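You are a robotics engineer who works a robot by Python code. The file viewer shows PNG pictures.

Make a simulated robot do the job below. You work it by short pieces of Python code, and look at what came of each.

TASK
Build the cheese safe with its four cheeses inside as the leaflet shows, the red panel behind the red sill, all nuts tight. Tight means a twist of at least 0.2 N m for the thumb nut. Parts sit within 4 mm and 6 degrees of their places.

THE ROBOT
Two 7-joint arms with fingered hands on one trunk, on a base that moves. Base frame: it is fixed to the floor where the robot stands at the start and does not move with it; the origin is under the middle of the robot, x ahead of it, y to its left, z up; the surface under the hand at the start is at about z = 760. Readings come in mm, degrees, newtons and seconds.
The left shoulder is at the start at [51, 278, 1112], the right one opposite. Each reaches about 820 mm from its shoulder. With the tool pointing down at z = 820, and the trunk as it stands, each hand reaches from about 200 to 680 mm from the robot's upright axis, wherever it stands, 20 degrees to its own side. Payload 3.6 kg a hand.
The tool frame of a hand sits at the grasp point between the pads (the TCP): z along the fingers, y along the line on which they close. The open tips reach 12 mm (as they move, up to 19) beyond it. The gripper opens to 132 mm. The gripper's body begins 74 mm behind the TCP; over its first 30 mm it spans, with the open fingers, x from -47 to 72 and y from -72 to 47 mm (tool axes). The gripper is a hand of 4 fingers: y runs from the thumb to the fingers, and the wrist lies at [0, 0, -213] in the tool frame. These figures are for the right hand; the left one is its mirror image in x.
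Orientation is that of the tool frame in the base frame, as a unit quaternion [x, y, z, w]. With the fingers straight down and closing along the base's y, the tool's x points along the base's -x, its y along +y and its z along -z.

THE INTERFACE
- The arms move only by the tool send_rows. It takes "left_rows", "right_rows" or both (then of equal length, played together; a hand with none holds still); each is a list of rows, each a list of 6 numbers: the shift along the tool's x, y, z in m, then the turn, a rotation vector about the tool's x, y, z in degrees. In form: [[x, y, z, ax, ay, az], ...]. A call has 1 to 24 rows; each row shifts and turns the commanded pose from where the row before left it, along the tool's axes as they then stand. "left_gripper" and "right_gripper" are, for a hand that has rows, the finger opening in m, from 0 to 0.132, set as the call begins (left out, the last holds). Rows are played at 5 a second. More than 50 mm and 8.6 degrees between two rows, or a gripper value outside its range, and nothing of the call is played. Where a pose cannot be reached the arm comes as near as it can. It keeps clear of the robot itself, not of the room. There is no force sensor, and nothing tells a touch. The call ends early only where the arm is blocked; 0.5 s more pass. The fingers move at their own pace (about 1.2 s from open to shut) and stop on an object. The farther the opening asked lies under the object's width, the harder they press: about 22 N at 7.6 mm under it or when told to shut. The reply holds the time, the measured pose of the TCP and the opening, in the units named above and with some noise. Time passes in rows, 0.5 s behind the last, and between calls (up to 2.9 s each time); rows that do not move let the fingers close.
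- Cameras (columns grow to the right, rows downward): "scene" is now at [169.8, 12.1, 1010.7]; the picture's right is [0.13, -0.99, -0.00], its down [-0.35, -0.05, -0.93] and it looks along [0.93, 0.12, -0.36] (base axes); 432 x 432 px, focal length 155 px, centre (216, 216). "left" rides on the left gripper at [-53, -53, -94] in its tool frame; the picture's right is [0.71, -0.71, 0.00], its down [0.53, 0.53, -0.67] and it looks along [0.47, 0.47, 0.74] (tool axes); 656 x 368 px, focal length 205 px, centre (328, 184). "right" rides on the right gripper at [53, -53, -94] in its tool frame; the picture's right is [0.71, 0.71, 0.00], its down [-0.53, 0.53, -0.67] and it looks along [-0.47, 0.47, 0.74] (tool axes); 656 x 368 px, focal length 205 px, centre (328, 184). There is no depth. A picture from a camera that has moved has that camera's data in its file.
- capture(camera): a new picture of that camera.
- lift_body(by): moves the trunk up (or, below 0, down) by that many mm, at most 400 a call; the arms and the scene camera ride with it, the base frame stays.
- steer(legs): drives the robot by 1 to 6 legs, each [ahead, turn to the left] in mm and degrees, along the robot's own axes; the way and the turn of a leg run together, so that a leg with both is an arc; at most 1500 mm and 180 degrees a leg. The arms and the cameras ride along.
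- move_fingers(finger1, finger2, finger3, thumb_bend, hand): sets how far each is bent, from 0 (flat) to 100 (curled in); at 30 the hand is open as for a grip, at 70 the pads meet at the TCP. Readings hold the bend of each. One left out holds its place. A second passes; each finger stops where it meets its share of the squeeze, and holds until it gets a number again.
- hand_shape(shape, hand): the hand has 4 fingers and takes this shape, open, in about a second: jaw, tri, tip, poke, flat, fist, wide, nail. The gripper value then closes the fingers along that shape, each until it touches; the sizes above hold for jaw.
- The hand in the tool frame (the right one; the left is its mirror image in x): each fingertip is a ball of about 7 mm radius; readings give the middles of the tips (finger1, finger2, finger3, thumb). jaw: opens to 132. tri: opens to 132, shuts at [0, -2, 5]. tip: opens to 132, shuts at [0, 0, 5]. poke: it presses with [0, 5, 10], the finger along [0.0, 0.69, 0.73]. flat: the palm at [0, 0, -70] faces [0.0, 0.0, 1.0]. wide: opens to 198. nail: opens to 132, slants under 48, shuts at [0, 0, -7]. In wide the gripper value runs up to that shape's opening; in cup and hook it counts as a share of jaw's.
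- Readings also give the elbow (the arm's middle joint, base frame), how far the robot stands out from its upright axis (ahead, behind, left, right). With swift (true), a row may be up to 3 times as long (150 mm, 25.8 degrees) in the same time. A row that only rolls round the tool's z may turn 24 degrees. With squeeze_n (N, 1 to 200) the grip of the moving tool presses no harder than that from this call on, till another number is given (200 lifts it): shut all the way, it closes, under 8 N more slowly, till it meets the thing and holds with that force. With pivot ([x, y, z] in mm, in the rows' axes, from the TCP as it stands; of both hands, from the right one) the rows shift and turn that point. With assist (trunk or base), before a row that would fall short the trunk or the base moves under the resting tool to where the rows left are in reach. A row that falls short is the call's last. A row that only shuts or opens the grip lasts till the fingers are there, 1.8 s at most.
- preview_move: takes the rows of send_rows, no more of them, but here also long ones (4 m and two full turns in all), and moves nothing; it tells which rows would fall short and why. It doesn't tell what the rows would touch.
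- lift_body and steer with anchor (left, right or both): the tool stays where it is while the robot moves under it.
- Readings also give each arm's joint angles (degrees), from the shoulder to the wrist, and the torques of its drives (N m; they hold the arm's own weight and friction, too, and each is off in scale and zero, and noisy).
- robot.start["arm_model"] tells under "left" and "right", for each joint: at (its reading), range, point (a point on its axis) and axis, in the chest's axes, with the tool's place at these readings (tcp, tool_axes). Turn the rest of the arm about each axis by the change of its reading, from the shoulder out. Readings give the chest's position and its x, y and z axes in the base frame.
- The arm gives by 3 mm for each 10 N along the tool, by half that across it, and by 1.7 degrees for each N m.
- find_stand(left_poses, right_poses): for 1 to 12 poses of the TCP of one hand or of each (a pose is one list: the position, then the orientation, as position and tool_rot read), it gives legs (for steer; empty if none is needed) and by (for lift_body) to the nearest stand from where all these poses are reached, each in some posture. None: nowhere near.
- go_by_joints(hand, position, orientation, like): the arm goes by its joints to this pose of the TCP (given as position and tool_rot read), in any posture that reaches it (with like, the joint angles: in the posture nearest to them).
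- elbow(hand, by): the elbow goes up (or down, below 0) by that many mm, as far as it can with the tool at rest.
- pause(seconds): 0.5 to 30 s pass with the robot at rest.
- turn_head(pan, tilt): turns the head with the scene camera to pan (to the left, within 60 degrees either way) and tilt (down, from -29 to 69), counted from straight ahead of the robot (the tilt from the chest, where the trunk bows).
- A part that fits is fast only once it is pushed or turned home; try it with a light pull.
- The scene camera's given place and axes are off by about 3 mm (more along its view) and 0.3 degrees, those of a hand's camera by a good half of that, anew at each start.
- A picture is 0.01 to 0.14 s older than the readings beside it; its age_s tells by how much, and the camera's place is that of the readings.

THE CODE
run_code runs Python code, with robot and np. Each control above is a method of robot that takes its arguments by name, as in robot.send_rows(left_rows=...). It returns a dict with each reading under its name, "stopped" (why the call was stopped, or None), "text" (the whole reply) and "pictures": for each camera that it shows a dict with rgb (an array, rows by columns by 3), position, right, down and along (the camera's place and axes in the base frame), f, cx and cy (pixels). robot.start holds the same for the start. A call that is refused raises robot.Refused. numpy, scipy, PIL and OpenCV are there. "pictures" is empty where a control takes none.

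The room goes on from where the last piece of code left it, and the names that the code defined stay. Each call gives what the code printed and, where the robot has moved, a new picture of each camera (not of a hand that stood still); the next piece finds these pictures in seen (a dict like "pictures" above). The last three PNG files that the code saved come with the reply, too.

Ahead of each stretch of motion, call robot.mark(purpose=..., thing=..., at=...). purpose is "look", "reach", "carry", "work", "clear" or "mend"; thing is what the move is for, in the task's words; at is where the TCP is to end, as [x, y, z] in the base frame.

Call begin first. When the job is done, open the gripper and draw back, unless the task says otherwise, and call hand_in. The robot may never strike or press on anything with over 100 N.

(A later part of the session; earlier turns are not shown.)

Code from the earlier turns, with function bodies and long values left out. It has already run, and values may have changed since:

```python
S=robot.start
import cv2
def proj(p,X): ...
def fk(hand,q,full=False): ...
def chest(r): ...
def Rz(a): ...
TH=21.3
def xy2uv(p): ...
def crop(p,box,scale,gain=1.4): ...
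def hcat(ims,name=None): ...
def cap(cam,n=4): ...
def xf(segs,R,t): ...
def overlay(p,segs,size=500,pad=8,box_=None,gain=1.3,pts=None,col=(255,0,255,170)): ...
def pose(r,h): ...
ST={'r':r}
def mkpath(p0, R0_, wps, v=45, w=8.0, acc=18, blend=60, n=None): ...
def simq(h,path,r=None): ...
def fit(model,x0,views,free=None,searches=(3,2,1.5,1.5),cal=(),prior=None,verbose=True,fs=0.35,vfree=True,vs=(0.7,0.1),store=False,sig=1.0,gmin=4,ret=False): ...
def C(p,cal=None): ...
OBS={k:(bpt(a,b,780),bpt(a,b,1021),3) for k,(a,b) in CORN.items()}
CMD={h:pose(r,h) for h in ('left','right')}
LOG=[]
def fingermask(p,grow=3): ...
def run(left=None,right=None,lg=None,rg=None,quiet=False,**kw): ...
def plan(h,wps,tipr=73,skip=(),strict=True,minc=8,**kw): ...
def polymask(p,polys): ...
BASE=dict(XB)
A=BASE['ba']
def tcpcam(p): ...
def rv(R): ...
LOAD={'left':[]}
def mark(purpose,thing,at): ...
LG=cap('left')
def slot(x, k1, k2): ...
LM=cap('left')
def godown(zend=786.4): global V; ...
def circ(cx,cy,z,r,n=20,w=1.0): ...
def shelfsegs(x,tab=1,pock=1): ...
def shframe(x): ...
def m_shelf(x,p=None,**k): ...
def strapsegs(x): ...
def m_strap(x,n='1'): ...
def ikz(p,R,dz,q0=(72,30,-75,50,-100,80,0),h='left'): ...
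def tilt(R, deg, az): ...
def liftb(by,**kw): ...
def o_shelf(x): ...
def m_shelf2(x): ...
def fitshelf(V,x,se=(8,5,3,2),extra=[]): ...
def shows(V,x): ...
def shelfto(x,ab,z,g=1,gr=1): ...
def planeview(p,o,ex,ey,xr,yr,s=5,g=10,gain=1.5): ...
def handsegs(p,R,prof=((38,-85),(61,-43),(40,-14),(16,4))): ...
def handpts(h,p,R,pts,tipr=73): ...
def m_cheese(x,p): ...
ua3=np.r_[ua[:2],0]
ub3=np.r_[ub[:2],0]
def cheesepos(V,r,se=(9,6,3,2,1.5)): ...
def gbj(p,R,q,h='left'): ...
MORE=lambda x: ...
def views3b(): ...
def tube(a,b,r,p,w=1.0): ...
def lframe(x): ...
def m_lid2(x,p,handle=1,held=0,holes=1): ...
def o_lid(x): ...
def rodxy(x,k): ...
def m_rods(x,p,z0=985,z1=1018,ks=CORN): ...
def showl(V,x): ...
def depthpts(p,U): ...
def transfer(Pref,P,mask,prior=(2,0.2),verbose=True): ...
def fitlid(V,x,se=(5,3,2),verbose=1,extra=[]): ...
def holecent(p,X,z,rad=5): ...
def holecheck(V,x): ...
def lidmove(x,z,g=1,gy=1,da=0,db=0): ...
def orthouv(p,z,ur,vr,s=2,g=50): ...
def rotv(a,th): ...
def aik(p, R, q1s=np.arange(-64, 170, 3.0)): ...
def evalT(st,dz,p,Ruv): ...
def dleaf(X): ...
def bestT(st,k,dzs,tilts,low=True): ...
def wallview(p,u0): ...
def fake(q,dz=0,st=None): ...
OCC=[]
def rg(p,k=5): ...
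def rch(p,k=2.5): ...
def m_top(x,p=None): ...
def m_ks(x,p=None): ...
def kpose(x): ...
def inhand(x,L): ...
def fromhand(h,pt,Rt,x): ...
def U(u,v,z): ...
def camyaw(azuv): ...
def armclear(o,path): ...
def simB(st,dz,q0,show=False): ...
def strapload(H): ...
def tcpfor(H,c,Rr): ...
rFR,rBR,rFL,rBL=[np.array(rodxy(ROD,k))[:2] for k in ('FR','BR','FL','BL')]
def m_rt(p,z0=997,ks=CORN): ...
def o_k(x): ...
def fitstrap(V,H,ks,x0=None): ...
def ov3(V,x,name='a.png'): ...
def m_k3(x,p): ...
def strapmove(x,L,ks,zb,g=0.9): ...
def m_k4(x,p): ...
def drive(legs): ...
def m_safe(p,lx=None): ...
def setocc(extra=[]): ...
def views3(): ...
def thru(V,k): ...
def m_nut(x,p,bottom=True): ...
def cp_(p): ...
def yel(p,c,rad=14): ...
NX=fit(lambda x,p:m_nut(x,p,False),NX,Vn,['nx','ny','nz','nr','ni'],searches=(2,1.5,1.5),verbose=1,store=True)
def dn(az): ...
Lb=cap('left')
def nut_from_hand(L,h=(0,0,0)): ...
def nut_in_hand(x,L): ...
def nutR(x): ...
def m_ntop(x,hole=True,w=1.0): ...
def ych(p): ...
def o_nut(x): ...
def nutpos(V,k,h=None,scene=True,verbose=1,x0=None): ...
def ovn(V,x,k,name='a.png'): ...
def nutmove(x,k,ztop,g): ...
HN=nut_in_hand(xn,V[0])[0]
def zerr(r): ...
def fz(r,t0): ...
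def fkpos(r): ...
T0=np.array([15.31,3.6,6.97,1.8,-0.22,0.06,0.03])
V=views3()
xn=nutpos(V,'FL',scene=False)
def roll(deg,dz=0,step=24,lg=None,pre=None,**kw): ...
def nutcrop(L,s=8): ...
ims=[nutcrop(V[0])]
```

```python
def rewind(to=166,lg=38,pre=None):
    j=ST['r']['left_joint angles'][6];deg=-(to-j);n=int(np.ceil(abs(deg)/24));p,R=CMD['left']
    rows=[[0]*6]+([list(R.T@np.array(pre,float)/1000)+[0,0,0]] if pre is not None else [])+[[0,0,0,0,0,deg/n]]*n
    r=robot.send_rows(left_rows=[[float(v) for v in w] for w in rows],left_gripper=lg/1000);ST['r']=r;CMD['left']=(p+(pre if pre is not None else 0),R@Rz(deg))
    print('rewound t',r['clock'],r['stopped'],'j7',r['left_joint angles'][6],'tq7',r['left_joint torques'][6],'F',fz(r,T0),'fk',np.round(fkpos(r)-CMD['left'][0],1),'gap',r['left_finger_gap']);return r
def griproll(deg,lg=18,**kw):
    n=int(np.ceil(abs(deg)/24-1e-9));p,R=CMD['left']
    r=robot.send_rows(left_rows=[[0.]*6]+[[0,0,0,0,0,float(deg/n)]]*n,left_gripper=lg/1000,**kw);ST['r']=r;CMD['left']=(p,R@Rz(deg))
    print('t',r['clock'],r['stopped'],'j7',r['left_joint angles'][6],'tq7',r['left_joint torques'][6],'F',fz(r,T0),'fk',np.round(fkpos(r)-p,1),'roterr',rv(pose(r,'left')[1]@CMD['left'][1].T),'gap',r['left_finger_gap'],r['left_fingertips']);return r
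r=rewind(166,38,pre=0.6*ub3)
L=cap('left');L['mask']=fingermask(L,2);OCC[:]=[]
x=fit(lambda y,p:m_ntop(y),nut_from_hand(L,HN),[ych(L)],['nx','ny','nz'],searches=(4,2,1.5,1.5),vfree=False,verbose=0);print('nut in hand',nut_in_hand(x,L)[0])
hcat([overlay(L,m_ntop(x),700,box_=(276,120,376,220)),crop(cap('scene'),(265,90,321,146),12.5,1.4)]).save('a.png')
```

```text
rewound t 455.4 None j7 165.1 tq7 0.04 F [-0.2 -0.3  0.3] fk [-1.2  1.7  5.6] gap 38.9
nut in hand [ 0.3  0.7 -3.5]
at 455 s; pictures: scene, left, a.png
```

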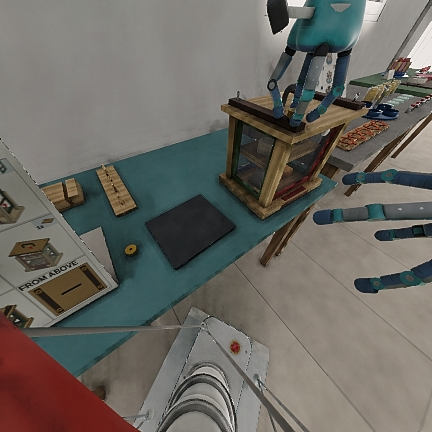

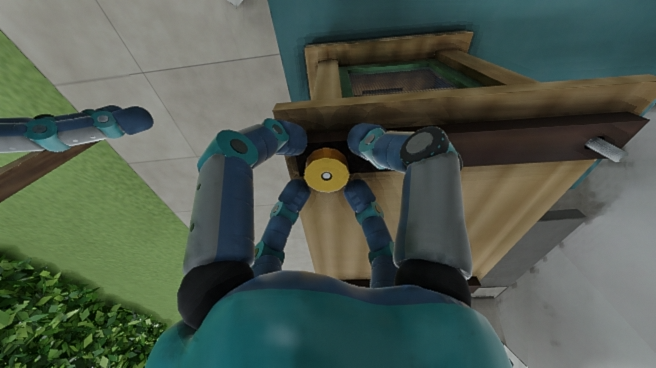

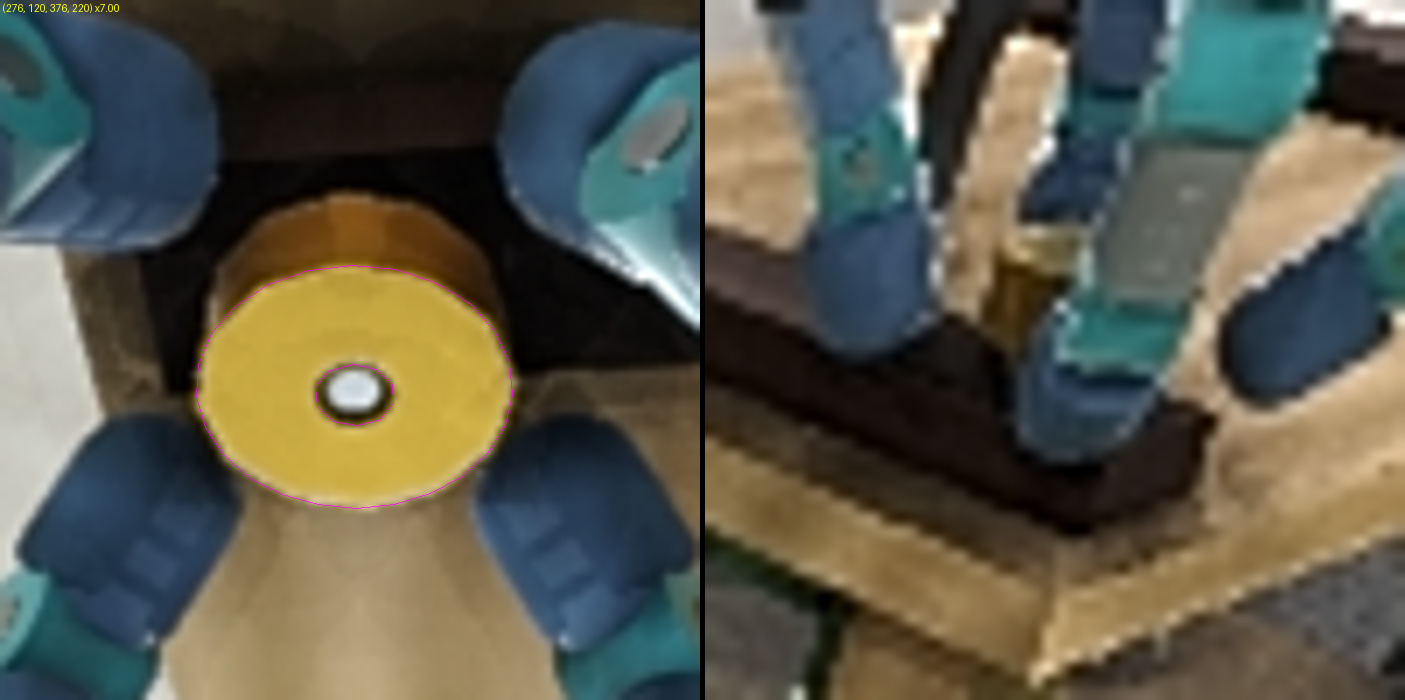

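```python
ims=[nutcrop(L)]
r=griproll(115);ims.append(nutcrop(cap('left')))
for i in range(2):
    if abs(r['left_joint torques'][6])>0.25:break
    r=roll(108);ims.append(nutcrop(cap('left')))
hcat(ims).save('a.png');crop(cap('scene'),(265,90,321,146),14,1.4).save('b.png')
```

```text
t 458.2 None j7 50.9 tq7 0.05 F [-1.3 -2.4 -5.5] fk [-2.   1.5  3.6] roterr [ 0.1  0.1 -0. ] gap 23.7 [[-16.6, -0.7, 3.6], [0.1, 16.6, 3.5], [16.0, -0.6, 3.9], [0.1, -16.1, 4.2]]
t 459.7 None [] j7 -57.1 tq7 -0.06 F [-3.3  0.5 -6. ] fk [-1.8  2.1  3.8] roterr [-0.   0.3 -0.2] gap 23.7 [[-16.6, 0.3, 4.0], [0.1, 16.6, 3.5], [16.0, -0.6, 3.9], [0.1, -16.1, 4.2]]
t 461.2 None [] j7 -164.6 tq7 0.01 F [ 1.3  0.8 -8.3] fk [-1.   2.2  3.3] roterr [0.  0.2 0. ] gap 24.1 [[-16.6, 0.3, 4.0], [0.1, 16.6, 3.5], [16.0, -0.6, 3.9], [0.1, -16.1, 4.2]]
at 461 s; pictures: scene, left, a.png, b.png
```

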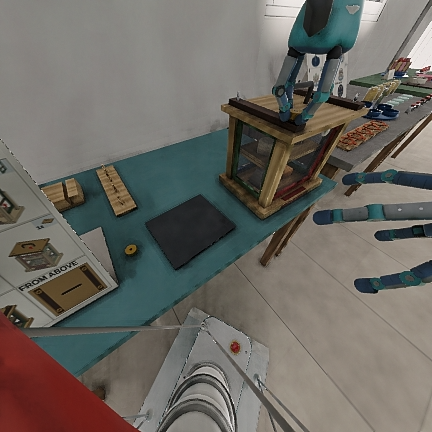

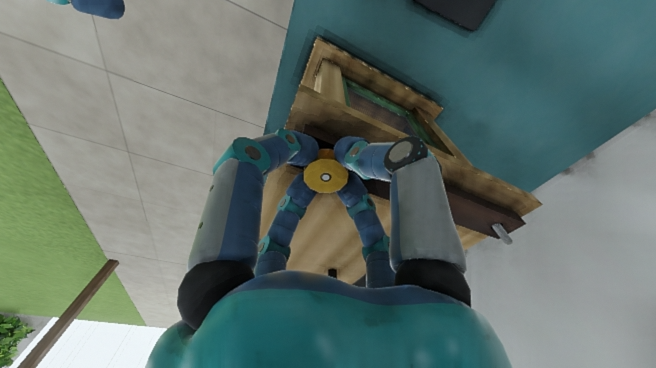

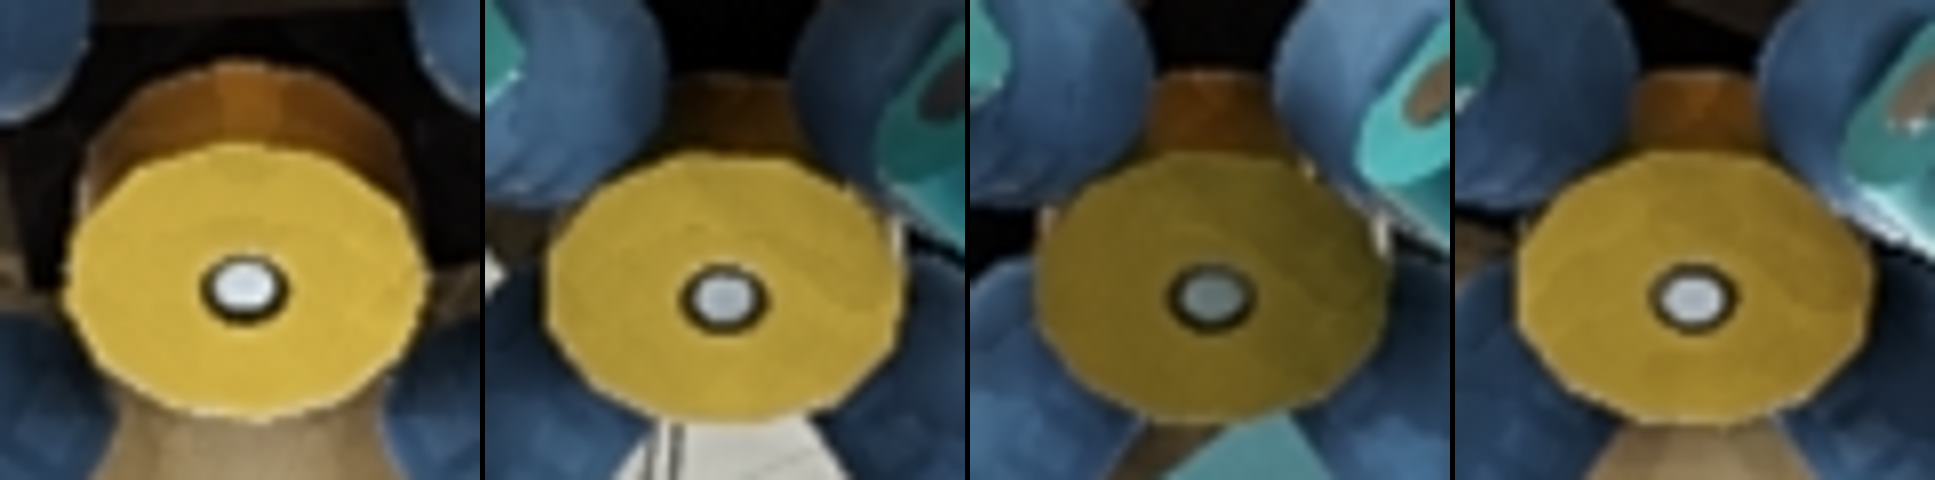

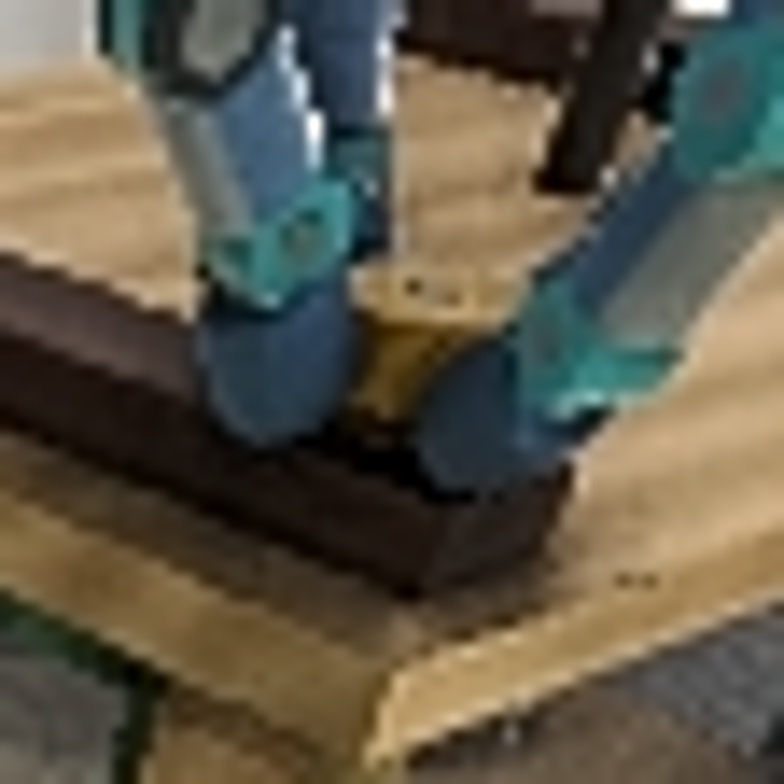

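```python
def tipoff(L):
    # how far the rod's tip stands over the nut's top, from the place of its flat in the hole
    L=dict(L);L['mask']=fingermask(L,2);OCC[:]=[];Y=ych(L)
    x=fit(lambda y,p:m_ntop(y),nut_from_hand(L,HN),[Y],['nx','ny','nz'],searches=(4,2,1.5,1.5),vfree=False,verbose=0)
    c=np.array([x['nx'],x['ny'],x['nz']]);u=proj(C(L),c);a=np.asarray(L['rgb'],np.float32)[...,2];i,j=int(u[1]),int(u[0]);w=a[i-7:i+9,j-5:j+6];w=np.clip(w-0.55*w.max(),0,None);yy,xx=np.mgrid[i-7:i+9,j-5:j+6]
    v=(w*(yy+.5)).sum()/w.sum();return round(float((v-u[1])/(proj(C(L),c+[0,0,1])[1]-u[1])),2),np.round(nut_in_hand(x,L)[0],1)
print(tipoff(V[0]),tipoff(L),tipoff(cap('left')))
r=rewind(166,38,pre=np.array([0,0,2.0]))
L=cap('left');print(tipoff(L));ims=[nutcrop(L)]
def griproll(deg,lg=18,dz=-1.5,**kw):
    n=int(np.ceil(abs(deg)/24-1e-9));p,R=CMD['left'];d=np.array([0,0,dz])
    r=robot.send_rows(left_rows=[[0.]*6]+([[float(v) for v in R.T@d/1000]+[0,0,0]] if dz else [])+[[0,0,0,0,0,float(deg/n)]]*n,left_gripper=lg/1000,**kw);ST['r']=r;CMD['left']=(p+d,R@Rz(deg))
    print('t',r['clock'],r['stopped'],'j7',r['left_joint angles'][6],'tq7',r['left_joint torques'][6],'F',fz(r,T0),'fk',np.round(fkpos(r)-p-d,1),'roterr',rv(pose(r,'left')[1]@CMD['left'][1].T),'gap',r['left_finger_gap'],r['left_fingertips']);return r
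r=griproll(115);L=cap('left');print(tipoff(L));ims.append(nutcrop(L))
for i in range(2):
    if abs(r['left_joint torques'][6])>0.25:break
    r=roll(108);L=cap('left');print(tipoff(L));ims.append(nutcrop(L))
hcat(ims).save('a.png');crop(cap('scene'),(265,90,321,146),14,1.4).save('b.png')
```

```text
(-1.42, array([ 0.1,  0.9, -2.6])) (-0.69, array([ 0.3,  0.7, -3.5])) (0.16, array([ 0.4,  1.4, -3.5]))
rewound t 466.3 None j7 164.7 tq7 -0.01 F [0.1 0.2 1.4] fk [-0.7  2.1  6.3] gap 37.2
(0.01, array([0.6, 1.1, 0.8]))
t 468.8 None j7 50.2 tq7 -0.02 F [0.8 0.2 0.1] fk [-1.3  1.7  6.4] roterr [-0.1  0.2 -0.4] gap 24.2 [[-16.3, -0.1, 4.0], [-0.8, 16.3, 4.0], [15.7, 0.5, 4.3], [0.0, -15.8, 2.9]]
(0.57, array([ 0.8,  1.1, -1. ]))
t 470.2 None [] j7 -57.3 tq7 -0.04 F [ 0.6  1.1 -2.5] fk [-1.5  1.4  5.5] roterr [-0.1  0.1 -0.1] gap 24.2 [[-16.3, -0.1, 4.0], [-0.8, 16.3, 4.0], [15.7, 0.5, 4.3], [0.0, -15.8, 2.9]]
(0.7, array([ 0.9,  1.1, -0.8]))
t 471.7 None [] j7 -165.3 tq7 -0.05 F [ 2.2 -0.4 -2.1] fk [-0.2  0.8  4.5] roterr [-0.1  0.2 -0.4] gap 24.5 [[-16.3, -0.1, 4.0], [-0.8, 16.3, 4.0], [15.7, 0.5, 4.3], [0.0, -15.8, 2.9]]
(0.88, array([ 1.2,  1.2, -0.7]))
at 472 s; pictures: scene, a.png, b.png
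```

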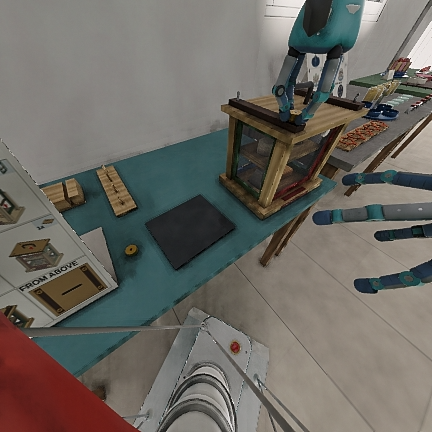

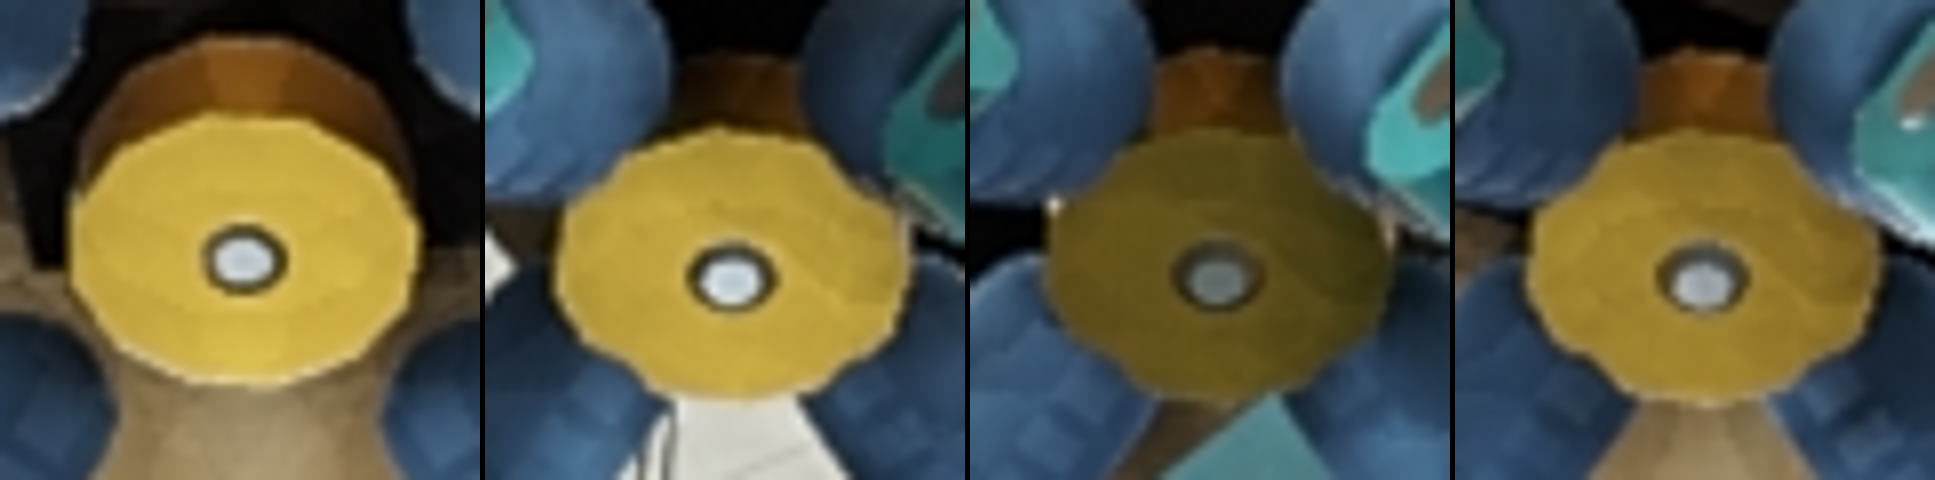

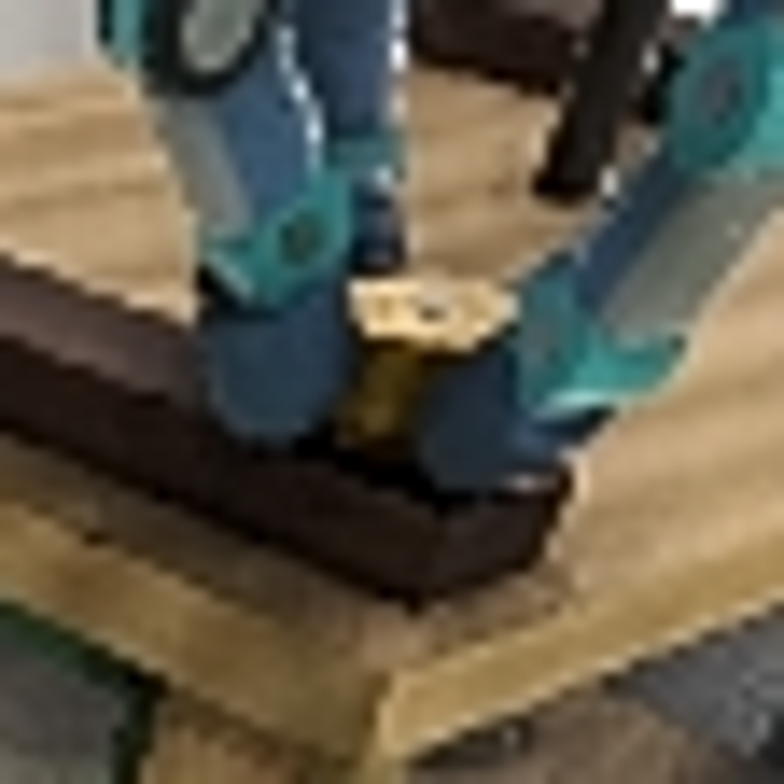

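```python
def safechk():
    P=cap('scene');pt,Rt=pose(ST['r'],'left');U_=proj(C(P),np.array([pt+Rt@[a,b,z] for a,b in ((1,0),(0,1),(-1,0),(0,-1)) for a,b,z in ((a*34,b*34,13),(a*60,b*60,-36),(a*55,b*55,-200))]))
    hull=cv2.convexHull(U_.astype(np.float32))[:,0];P['mask']=polymask(P,[[tuple(h) for h in hull],[(305,165),(432,165),(432,300),(305,300)]]);setocc();P['vs']=(.15,.015)
    def mm(y,p):
        c=np.array([BASE['bx'],BASE['by'],0]);Rr=Rz(y['dy']);return xf(m_safe(p),Rr,c-Rr@c+y['da']*ua3+y['db']*ub3)
    fit(mm,dict(da=0,db=0,dy=0),[P],['da','db','dy'],searches=(3,2,1.5,1.5),vfree=False);return P
P=safechk()
r=rewind(166,38,pre=np.array([0,0,0.5]))
L=cap('left');print(tipoff(L));ims=[nutcrop(L)]
r=griproll(115);L=cap('left');print(tipoff(L));ims.append(nutcrop(L))
for i in range(2):
    if abs(r['left_joint torques'][6])>0.25:break
    r=roll(108);L=cap('left');print(tipoff(L));ims.append(nutcrop(L))
hcat(ims).save('a.png');crop(cap('scene'),(265,90,321,146),14,1.4).save('b.png')
```

```text
da=0.32(0.20), db=-0.34(0.27), dy=-0.04(0.08)
  res [(929, 0.19)]
rewound t 476.3 None j7 165.4 tq7 0.04 F [ 0.2 -0.7  0. ] fk [-0.2  0.3  7.1] gap 38.3
(0.84, array([-0.2, -0. ,  0.2]))
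t 478.8 None j7 50.9 tq7 -0.05 F [ 0.8  0.8 -0.2] fk [-2.1  0.7  6.8] roterr [ 0.   0.  -0.1] gap 22.9 [[-17.1, -1.1, 5.0], [-0.7, 15.9, 4.0], [14.8, 0.4, 3.5], [0.8, -15.4, 4.4]]
(1.29, array([0.2, 1.5, 0.3]))
t 480.3 None [] j7 -57.0 tq7 -0.17 F [1.6 3.8 0.5] fk [-1.7  2.1  5.8] roterr [-0.1  0.2 -0.2] gap 23.3 [[-15.9, -0.5, 3.3], [-0.7, 15.9, 4.0], [14.8, 0.4, 3.5], [0.8, -15.4, 4.4]]
(-0.19, array([ 0.6,  1.7, -0.4]))
t 481.9 None [] j7 -164.6 tq7 -0.21 F [ 2.2  1.7 -0.3] fk [-1.2  0.5  5.7] roterr [-0.2  0.   0.2] gap 23.4 [[-15.9, -0.5, 3.3], [0.1, 15.1, 3.8], [14.8, 0.4, 3.5], [0.3, -16.7, 3.7]]
(1.65, array([ 0.5,  0.5, -0.6]))
at 482 s; pictures: scene, a.png, b.png
```

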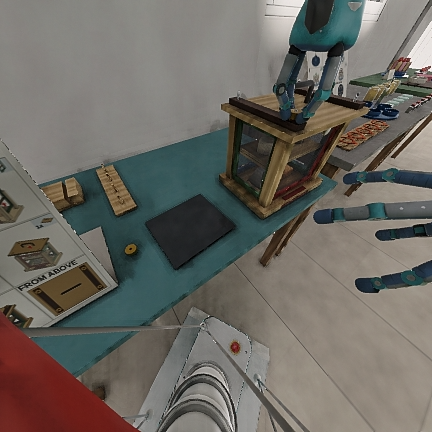

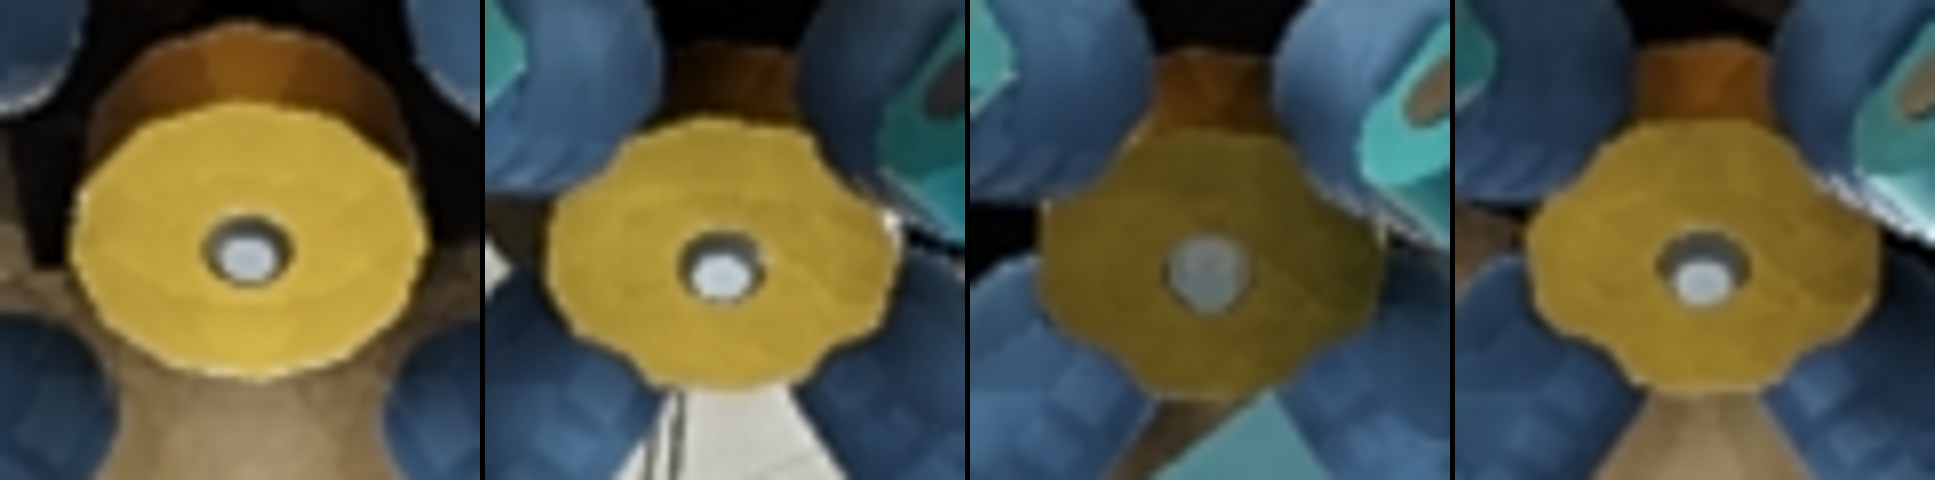

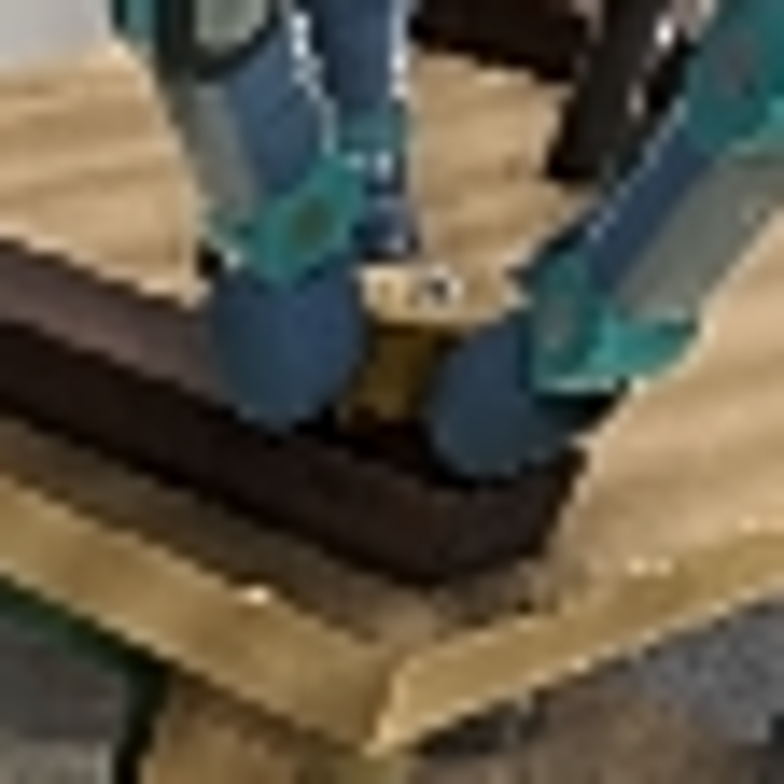

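```python
c=robot.capture(camera='left');print([k for k in c if k!='pictures'])
if 'left_joint torques' in c:
    tq=np.array([robot.capture(camera='left')['left_joint torques'] for i in range(12)]);print(tq[:,6],tq[:,6].mean())
print(np.round([l[5][6] for l in LOG[-40:]],2).tolist())
print([tipoff(cap('left'))[0] for i in range(4)])
```

```text
['stopped', 'text', 'taken']
[0.01, 0.06, 0.07, -0.01, 0.06, 0.0, -0.01, 0.02, 0.06, 0.08, -0.03, 0.08, 0.01, 0.03, 0.05, 0.06, 0.05, 0.04, 0.05, 0.07, 0.04, 0.06, -0.01, 0.02, 0.03, 0.03, 0.01, 0.04, 0.01, 0.02, 0.01, -0.01, -0.04, -0.03, -0.06, 0.01, -0.04, -0.05, -0.17, -0.21]
[1.65, 1.65, 1.65, 1.65]
at 482 s; pictures: none, as the robot has not moved
```

```python
r=rewind(70,38,pre=np.array([0,0,0.3]))
L=cap('left');print(tipoff(L));ims=[nutcrop(L)]
r=griproll(45);L=cap('left');print(tipoff(L));ims.append(nutcrop(L))
for i in range(2):
    if abs(r['left_joint torques'][6])>0.36:break
    r=roll(45);L=cap('left');print(tipoff(L));ims.append(nutcrop(L))
hcat(ims).save('a.png');P=safechk()
```

```text
rewound t 485.6 None j7 69.3 tq7 0.01 F [-0.3  0.3  0.6] fk [-1.3  1.   5.5] gap 37.7
(0.12, array([ 0.7,  1.3, -0.4]))
t 487.5 None j7 24.7 tq7 -0.31 F [-7.8  1.5  0.6] fk [-3.8 -0.3  7.3] roterr [-0.4  0.1 -0.1] gap 23.4 [[-20.1, 0.5, 4.6], [0.5, 17.6, 5.0], [12.2, -0.6, 2.9], [-0.6, -13.3, 3.4]]
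(1.21, array([-3. ,  2.7, -1. ]))
t 488.5 None [] j7 -20.3 tq7 -0.3 F [-2.9  5.4  1.2] fk [-4.5  1.3  6.2] roterr [ 0.1  0.2 -0.1] gap 22.2 [[-18.3, 0.3, 4.1], [0.4, 19.1, 4.8], [14.1, 0.1, 3.3], [-0.8, -13.0, 2.5]]
(-0.54, array([-1.4,  3.9, -1.2]))
t 489.4 None [] j7 -65.5 tq7 -0.15 F [3.6 0.2 1.1] fk [1.1 1.3 5.9] roterr [-0.1 -0.3  0. ] gap 23.1 [[-14.4, -0.1, 3.6], [0.3, 14.3, 2.9], [17.0, 0.3, 5.4], [1.1, -19.1, 4.9]]
(0.71, array([ 2.6, -1.3, -1.1]))
da=0.10(0.20), db=-0.04(0.27), dy=-0.09(0.09)
  res [(925, 0.2)]
at 489 s; pictures: scene, left, a.png
```

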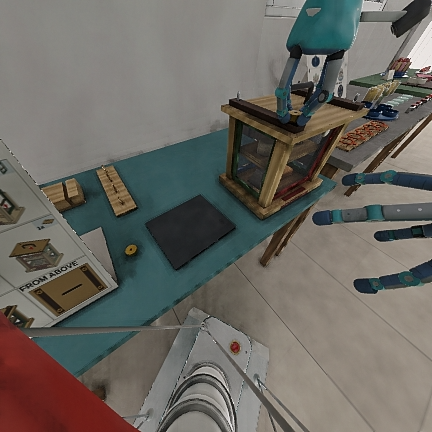

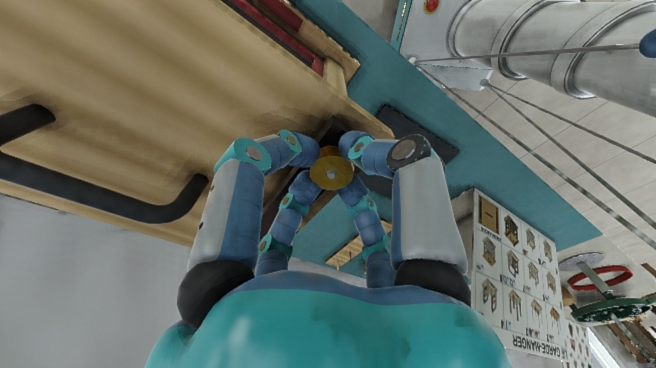

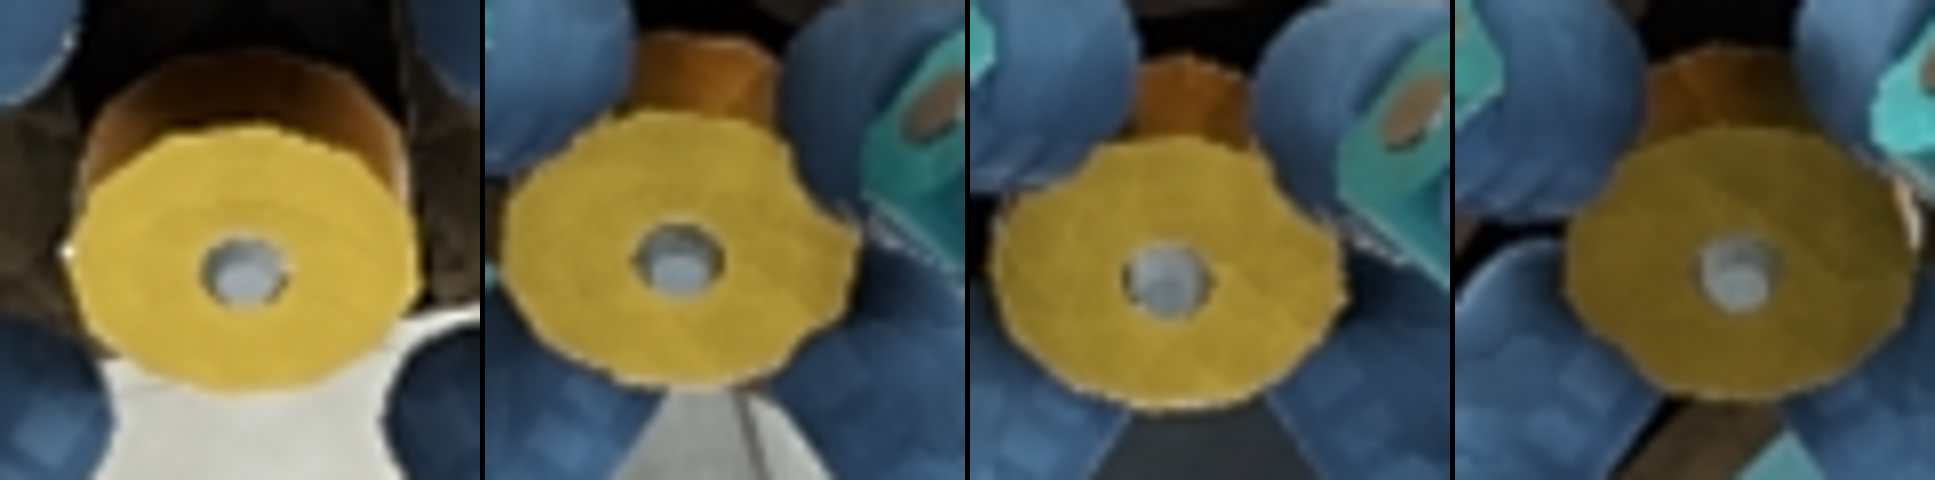

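```python
r=griproll(12,lg=0,dz=0);ims=[nutcrop(cap('left'))]
r=roll(10);ims.append(nutcrop(cap('left')))
hcat(ims).save('a.png')
```

```text
t 490.3 None j7 -77.1 tq7 -0.19 F [ 1.9  2.2 -0.5] fk [-1.1  1.4  5.9] roterr [-0.  -0.3  0.3] gap 22.5 [[-14.4, -0.1, 3.6], [0.1, 13.6, 3.8], [16.4, 0.0, 3.4], [0.2, -17.9, 4.4]]
t 491.0 None [] j7 -86.8 tq7 -0.49 F [ 2.1  2.2 -0.2] fk [-0.8  1.3  6.2] roterr [-0.3 -0.1  0.4] gap 22.5 [[-14.4, -0.1, 3.6], [0.7, 14.5, 3.1], [16.4, 0.0, 3.4], [0.2, -17.9, 4.4]]
at 491 s; pictures: scene, left, a.png
```

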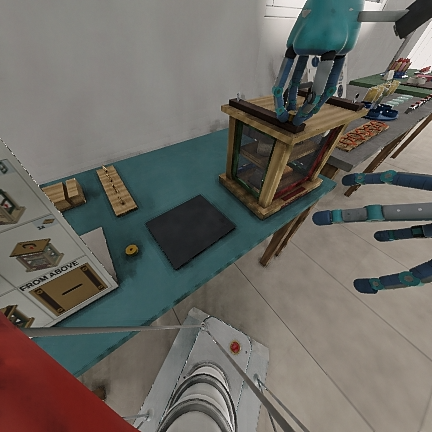

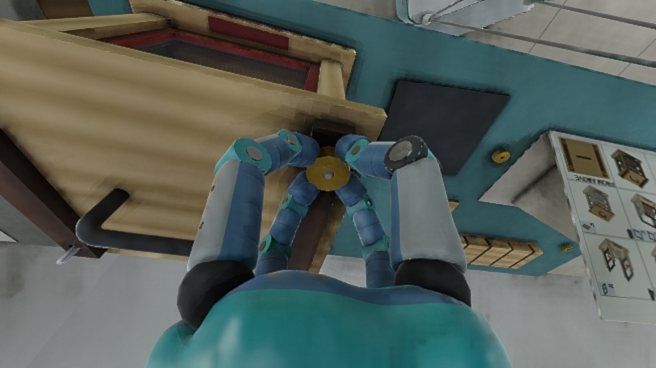

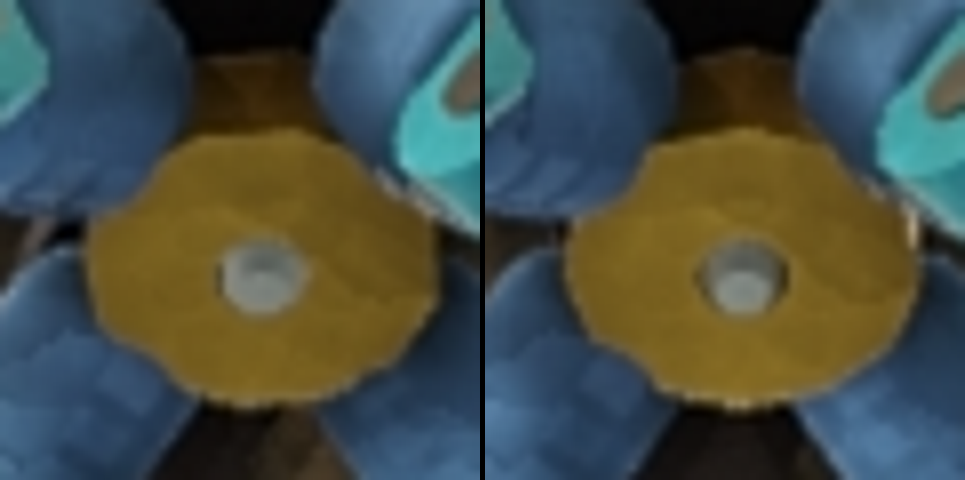

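```python
NUTTED=['FL'];LOAD['left']=[];OBS['nutFL']=(np.r_[rFL,1012],np.r_[rFL,1013],14)
def azof(R):return (np.degrees(np.arctan2(*(R@[-1,-1,0])[1::-1]))-TH)%360
print(azof(CMD['left'][1]))
c3=U(714,390,774);N3=dict(NX);N3.update(nx=c3[0],ny=c3[1],nz=774.3);OCC[:]=[]
V3=[cp_(Lb),cp_(LM),cp_(LG)]
for p in V3:p.pop('d',None);p['vs']=(1.2,.15)
N3=fit(lambda x,p:m_nut(x,p,False),N3,V3[:2],['nx','ny'],searches=(4,2,1.5,1.5),verbose=1);print(xy2uv([N3['nx'],N3['ny']]))
n3=np.array([N3['nx'],N3['ny'],0]);p0=CMD['left'][0]
wp=[(p0+[0,0,36],None,25,15),(U(600,-280,1055),dn(228)),(U(770,-20,985),dn(275)),(U(745,330,880),dn(335)),(n3+[0,0,810],dn(345),30)]
pa=plan('left',wp,tipr=28,minc=1,blend=150,strict=False,v=50,acc=24)
o=simq('left',pa);print(armclear(o,pa));print(np.round([a[0] for a in o[::2]]))
pb=[(n3+[0,0,z],dn(345)) for z in (800,785,774)];ob=simq('left',pb,fake(o[-1][0]));print([(np.round(a[0]),round(a[1],1)) for a in ob],armclear(ob,pb))
```

```text
189.79999999999998
nx=522.98(1.71), ny=621.22(1.24)
  res [(50, 0.29), (34, 0.18)]
[712.9 388.8   0. ]
left 26 rows; ik err 0.3 end q [  20.2   99.3 -126.1   78.3   38.8   27.2 -124.4] elbow [ 493.2  470.6 1268.4] near {'FL': (15, 'tip', 0), 'postFL': (36, 'tip', 0), 'lid0': (21, 'tip', 0), 'lid3': (20, 'tip', 0), 'strapL': (12, 'tip', 0), 'nutFL': (5, 'tip', 0)}
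(88, 'finger')
[[  86.   23.  -72.   73.  -93.   89.  -88.]
 [  86.   31.  -70.   80.  -91.   92.  -83.]
 [  81.   46.  -69.   90.  -90.   91.  -75.]
 [  76.   60.  -67.   96.  -89.   90.  -69.]
 [  69.   74.  -66.  101.  -88.   86.  -65.]
 [  61.   87.  -66.  104.  -86.   79.  -61.]
 [  52.   99.  -68.  104.  -82.   70.  -59.]
 [  43.  109.  -73.  105.  -77.   58.  -57.]
 [  36.  116.  -81.  104.  -70.   45.  -56.]
 [  31.  119.  -92.  102.  -57.   33.  -61.]
 [  31.  117. -109.   94.  -29.   26.  -78.]
 [  33.  110. -125.   86.    4.   24. -102.]
 [  23.  101. -127.   80.   35.   26. -122.]]
[(array([  19.,   97., -126.,   77.,   41.,   27., -125.]), np.float64(0.3)), (array([  17.,   95., -125.,   74.,   43.,   28., -126.]), np.float64(0.0)), (array([  16.,   92., -124.,   72.,   44.,   28., -127.]), np.float64(0.0))] (80, 'finger')
at 491 s; pictures: scene
```

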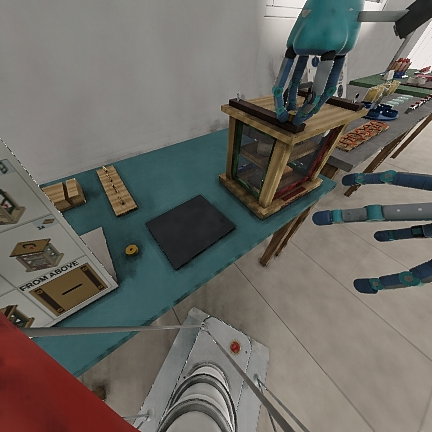

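```python
wp=[(U(620,-280,1050),dn(228)),(U(800,-20,965),dn(275)),(U(775,330,870),dn(335)),(n3+[0,0,810],dn(345),30)]
mark('clear','thumb nut',p0+[0,0,36])
r=run([CMD['left']],lg=44,quiet=True);print(r['left_finger_gap']);assert r['left_finger_gap']>38
r=run(mkpath(*CMD['left'],[(p0+[0,0,36],None,25)]),quiet=True)
V=views3();VF=V
mark('reach','thumb nut',n3+[0,0,774])
pa=plan('left',wp,tipr=28,minc=8,blend=150,v=50,acc=24)
o=simq('left',pa);print(armclear(o,pa));print(np.round([a[0] for a in o[-8::2]]))
assert armclear(o,pa)[0]>50 and min(a[0][2] for a in o)>-135
r=run(pa)
def seenut(N,free=('nx','ny')):
    L=cap('left');L['mask']=fingermask(L,3);OCC[:]=[]
    x=fit(lambda x,p:m_nut(x,p,False),N,[L],list(free),searches=(6,4,2,1.5),vfree=False);pt,Rt=tcpcam(L);d=np.array([x['nx'],x['ny'],x['nz']])-pt;print(pt,d);return L,x,d
La,N3,d=seenut(N3)
overlay(La,m_nut(N3,La),700,box_=(228,40,428,240)).save('a.png')
hcat([crop(VF[0],(258,70,398,210),5,1.4),crop(VF[1],(265,90,321,146),12.5,1.5)]).save('b.png')
```

```text
44.7
left 25 rows; ik err 0.3 end q [   6.   100.9 -108.3   78.7   30.4   25.7 -118.4] elbow [ 482.   478.6 1271.5] near {'FL': (22, 'tip', 0), 'strapL': (31, 'tip', 1), 'nutFL': (17, 'tip', 0)}
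(88, 'finger')
[[  27.  114.  -89.   93.  -51.   35.  -67.]
 [  23.  112. -101.   84.  -22.   29.  -83.]
 [  17.  107. -109.   80.    4.   27. -100.]
 [   8.  102. -109.   79.   26.   26. -116.]]
t=499.7 left pos [525.7 623.5 811.3] yaw 51.34 err [2.7 2.3 1.3] [-0.05, -0.15, 0.04] gap 45.1 stopped None
   q [2.1, 101.4, -103.5, 78.5, 28.1, 25.9, -116.6] elbow [481.8, 480.1, 1273.0] chest [85.8, 35.6, 1238.3] tq [-1.04, 14.11, 0.65, -1.89, -0.18, -0.01, 0.02]
nx=524.19(0.16), ny=621.57(0.15)
  res [(64, 0.14)]
[528.7 623.3 809.9] [ -4.5  -1.7 -35.6]
at 500 s; pictures: scene, left, a.png, b.png
```

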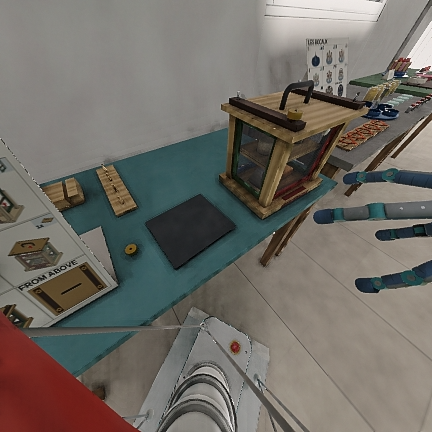

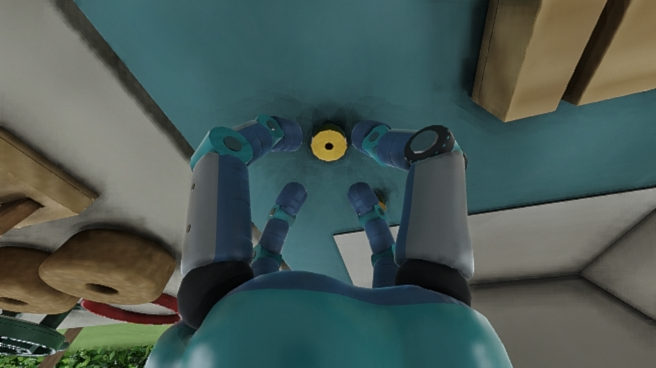

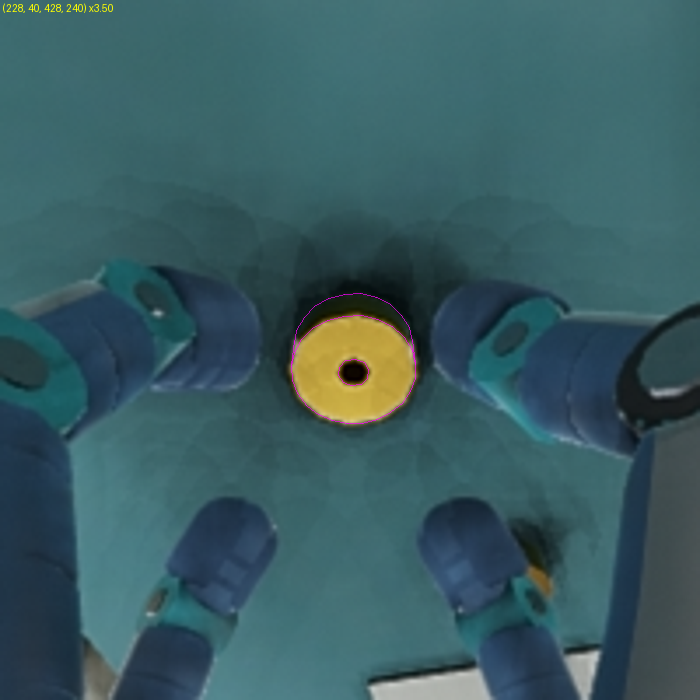

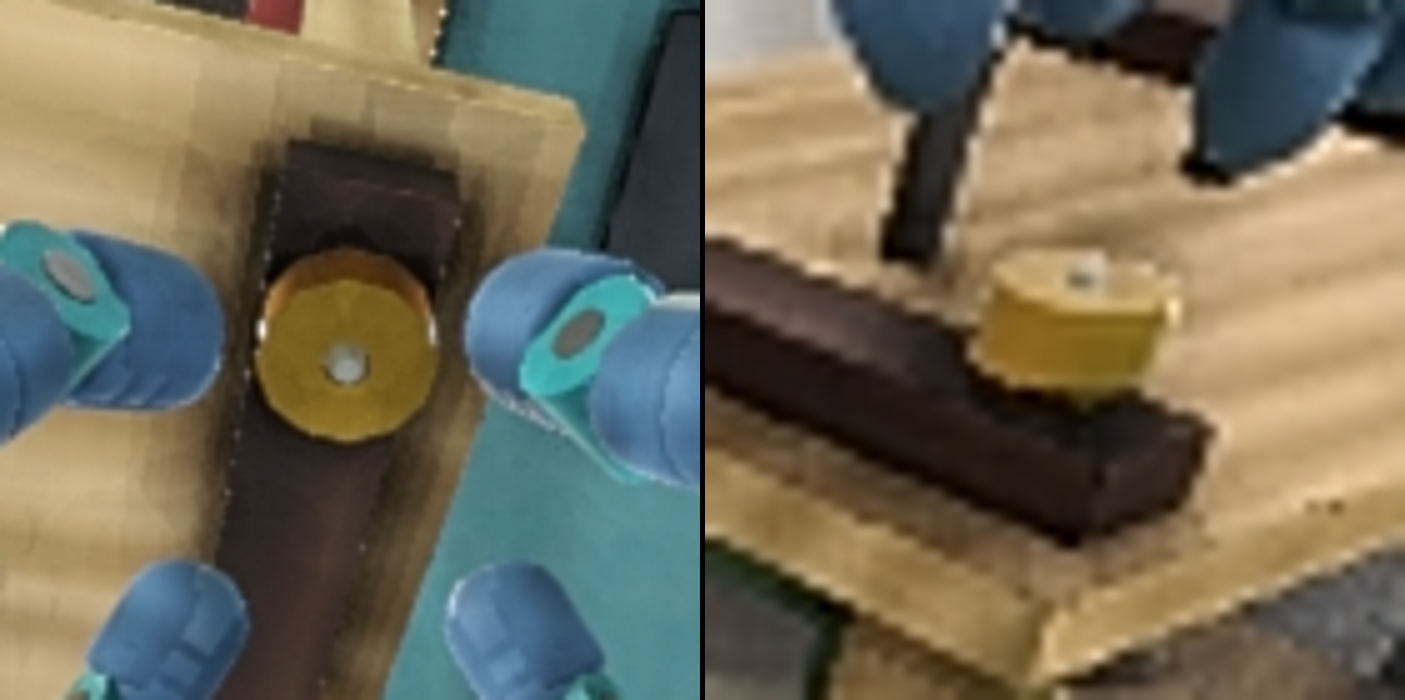

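```python
def picknut(N,d,g=0.85):
    tg=CMD['left'][0]+d*[g,g,1]+[0,0,0.9]
    r=run(mkpath(*CMD['left'],[(tg+[0,0,16],None,12),(tg,None,6)]))
    L,x,d=seenut(N,('nx','ny','nz'));Rt=tcpcam(L)[1];e=Rt.T@d-[0.2,0.6,0];print('in hand',np.round(e,1))
    assert np.hypot(*e[:2])<3 and abs(e[2])<2.5
    r=run([CMD['left']],lg=18,quiet=True);print(r['left_finger_gap'],r['left_fingertips']);assert 20<r['left_finger_gap']<28
def heldnut():
    L=cap('left');L['mask']=fingermask(L,2);OCC[:]=[]
    x=fit(lambda x,p:m_nut(x,p,False),nut_from_hand(L,(0.3,0.8,-1.5)),[L],['nx','ny','nz','ntx','nty'],searches=(4,2,1.5,1.5),vfree=False,prior={'ntx':3,'nty':3});print(nut_in_hand(x,L))
    overlay(L,m_nut(x,L),700,box_=(258,100,398,240)).save('a.png');return nut_in_hand(x,L)[0]
picknut(N3,d)
mark('carry','thumb nut',np.r_[rBL,1021])
r=run(mkpath(*CMD['left'],[(CMD['left'][0]+[0,0,30],None,12)]))
HN=heldnut()
LOAD['left']=[(0,0,5,13)]
Rt=dn(98);pt=np.r_[rBL,1021.5+14+9]-Rt@HN
wp=[(U(775,330,875),dn(352),40,50),(U(790,-20,975),dn(30)),(U(630,-290,1062),dn(72)),(np.r_[pt[:2],1062],Rt,40,25),(pt,Rt,12)]
pa=plan('left',wp,tipr=17,minc=1,blend=150,v=50,acc=24,strict=False)
o=simq('left',pa);print(armclear(o,pa));print(np.round([a[0] for a in o[::4]+[o[-1]]]))
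```

```text
t=501.0 left pos [521.9 620.  776.1] yaw 51.18 err [2.7 0.3 0.8] [-0.05, -0.15, -0.12] gap 45.1 stopped None
   q [4.1, 95.0, -107.2, 73.7, 33.9, 25.4, -120.5] elbow [480.9, 479.0, 1241.2] chest [84.9, 36.1, 1239.7] tq [-1.36, 14.75, 0.66, -1.3, -0.13, -0.02, -0.03]
nx=524.65(0.54), ny=621.61(0.13), nz=774.38(0.72)
  res [(76, 0.15)]
[524.4 621.3 775.1] [ 0.3  0.3 -0.7]
in hand [-0.6 -0.6  0.7]
24.6 [[-16.8, 0.0, 4.3], [-0.3, 16.2, 3.3], [14.9, -0.4, 3.2], [-0.1, -14.7, 4.7]]
t=503.6 left pos [523.5 619.2 805.4] yaw 51.18 err [ 4.3 -0.5  0.1] [-0.05, -0.15, -0.12] gap 23.9 stopped None
   q [5.1, 100.5, -107.4, 78.8, 31.2, 25.2, -119.3] elbow [481.3, 480.1, 1271.1] chest [85.1, 35.9, 1239.7] tq [-0.75, 14.93, 0.45, -1.33, -0.21, 0.02, 0.02]
nx=523.18(1.22), ny=619.70(0.21), nz=806.04(1.54), ntx=-0.16(2.44), nty=0.69(1.63)
  res [(41, 0.16)]
(array([ 0.3,  1.2, -1.2]), array([-0.6, -0.6]))
left 24 rows; ik err 0.1 end q [ 84.   34.6 -70.8  60.8 -91.1  90.5 156.7] elbow [ 572.5   81.6 1254.5] near {'BL': (1, 'load', 23), 'strapL': (18, 'load', 23), 'lid0': (38, 'tip', 23), 'lid1': (39, 'tip', 23)}
(89, 'finger')
[[   7.  101. -108.   79.   28.   25. -115.]
 [  31.  114. -104.   88.  -34.   31.  -41.]
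 [  39.  111.  -79.   98.  -71.   51.   27.]
 [  56.   93.  -68.   98.  -83.   74.   77.]
 [  73.   67.  -67.   89.  -87.   89.  122.]
 [  83.   42.  -70.   68.  -90.   92.  152.]
 [  84.   35.  -71.   61.  -91.   90.  157.]]
at 504 s; pictures: scene, left, a.png
```

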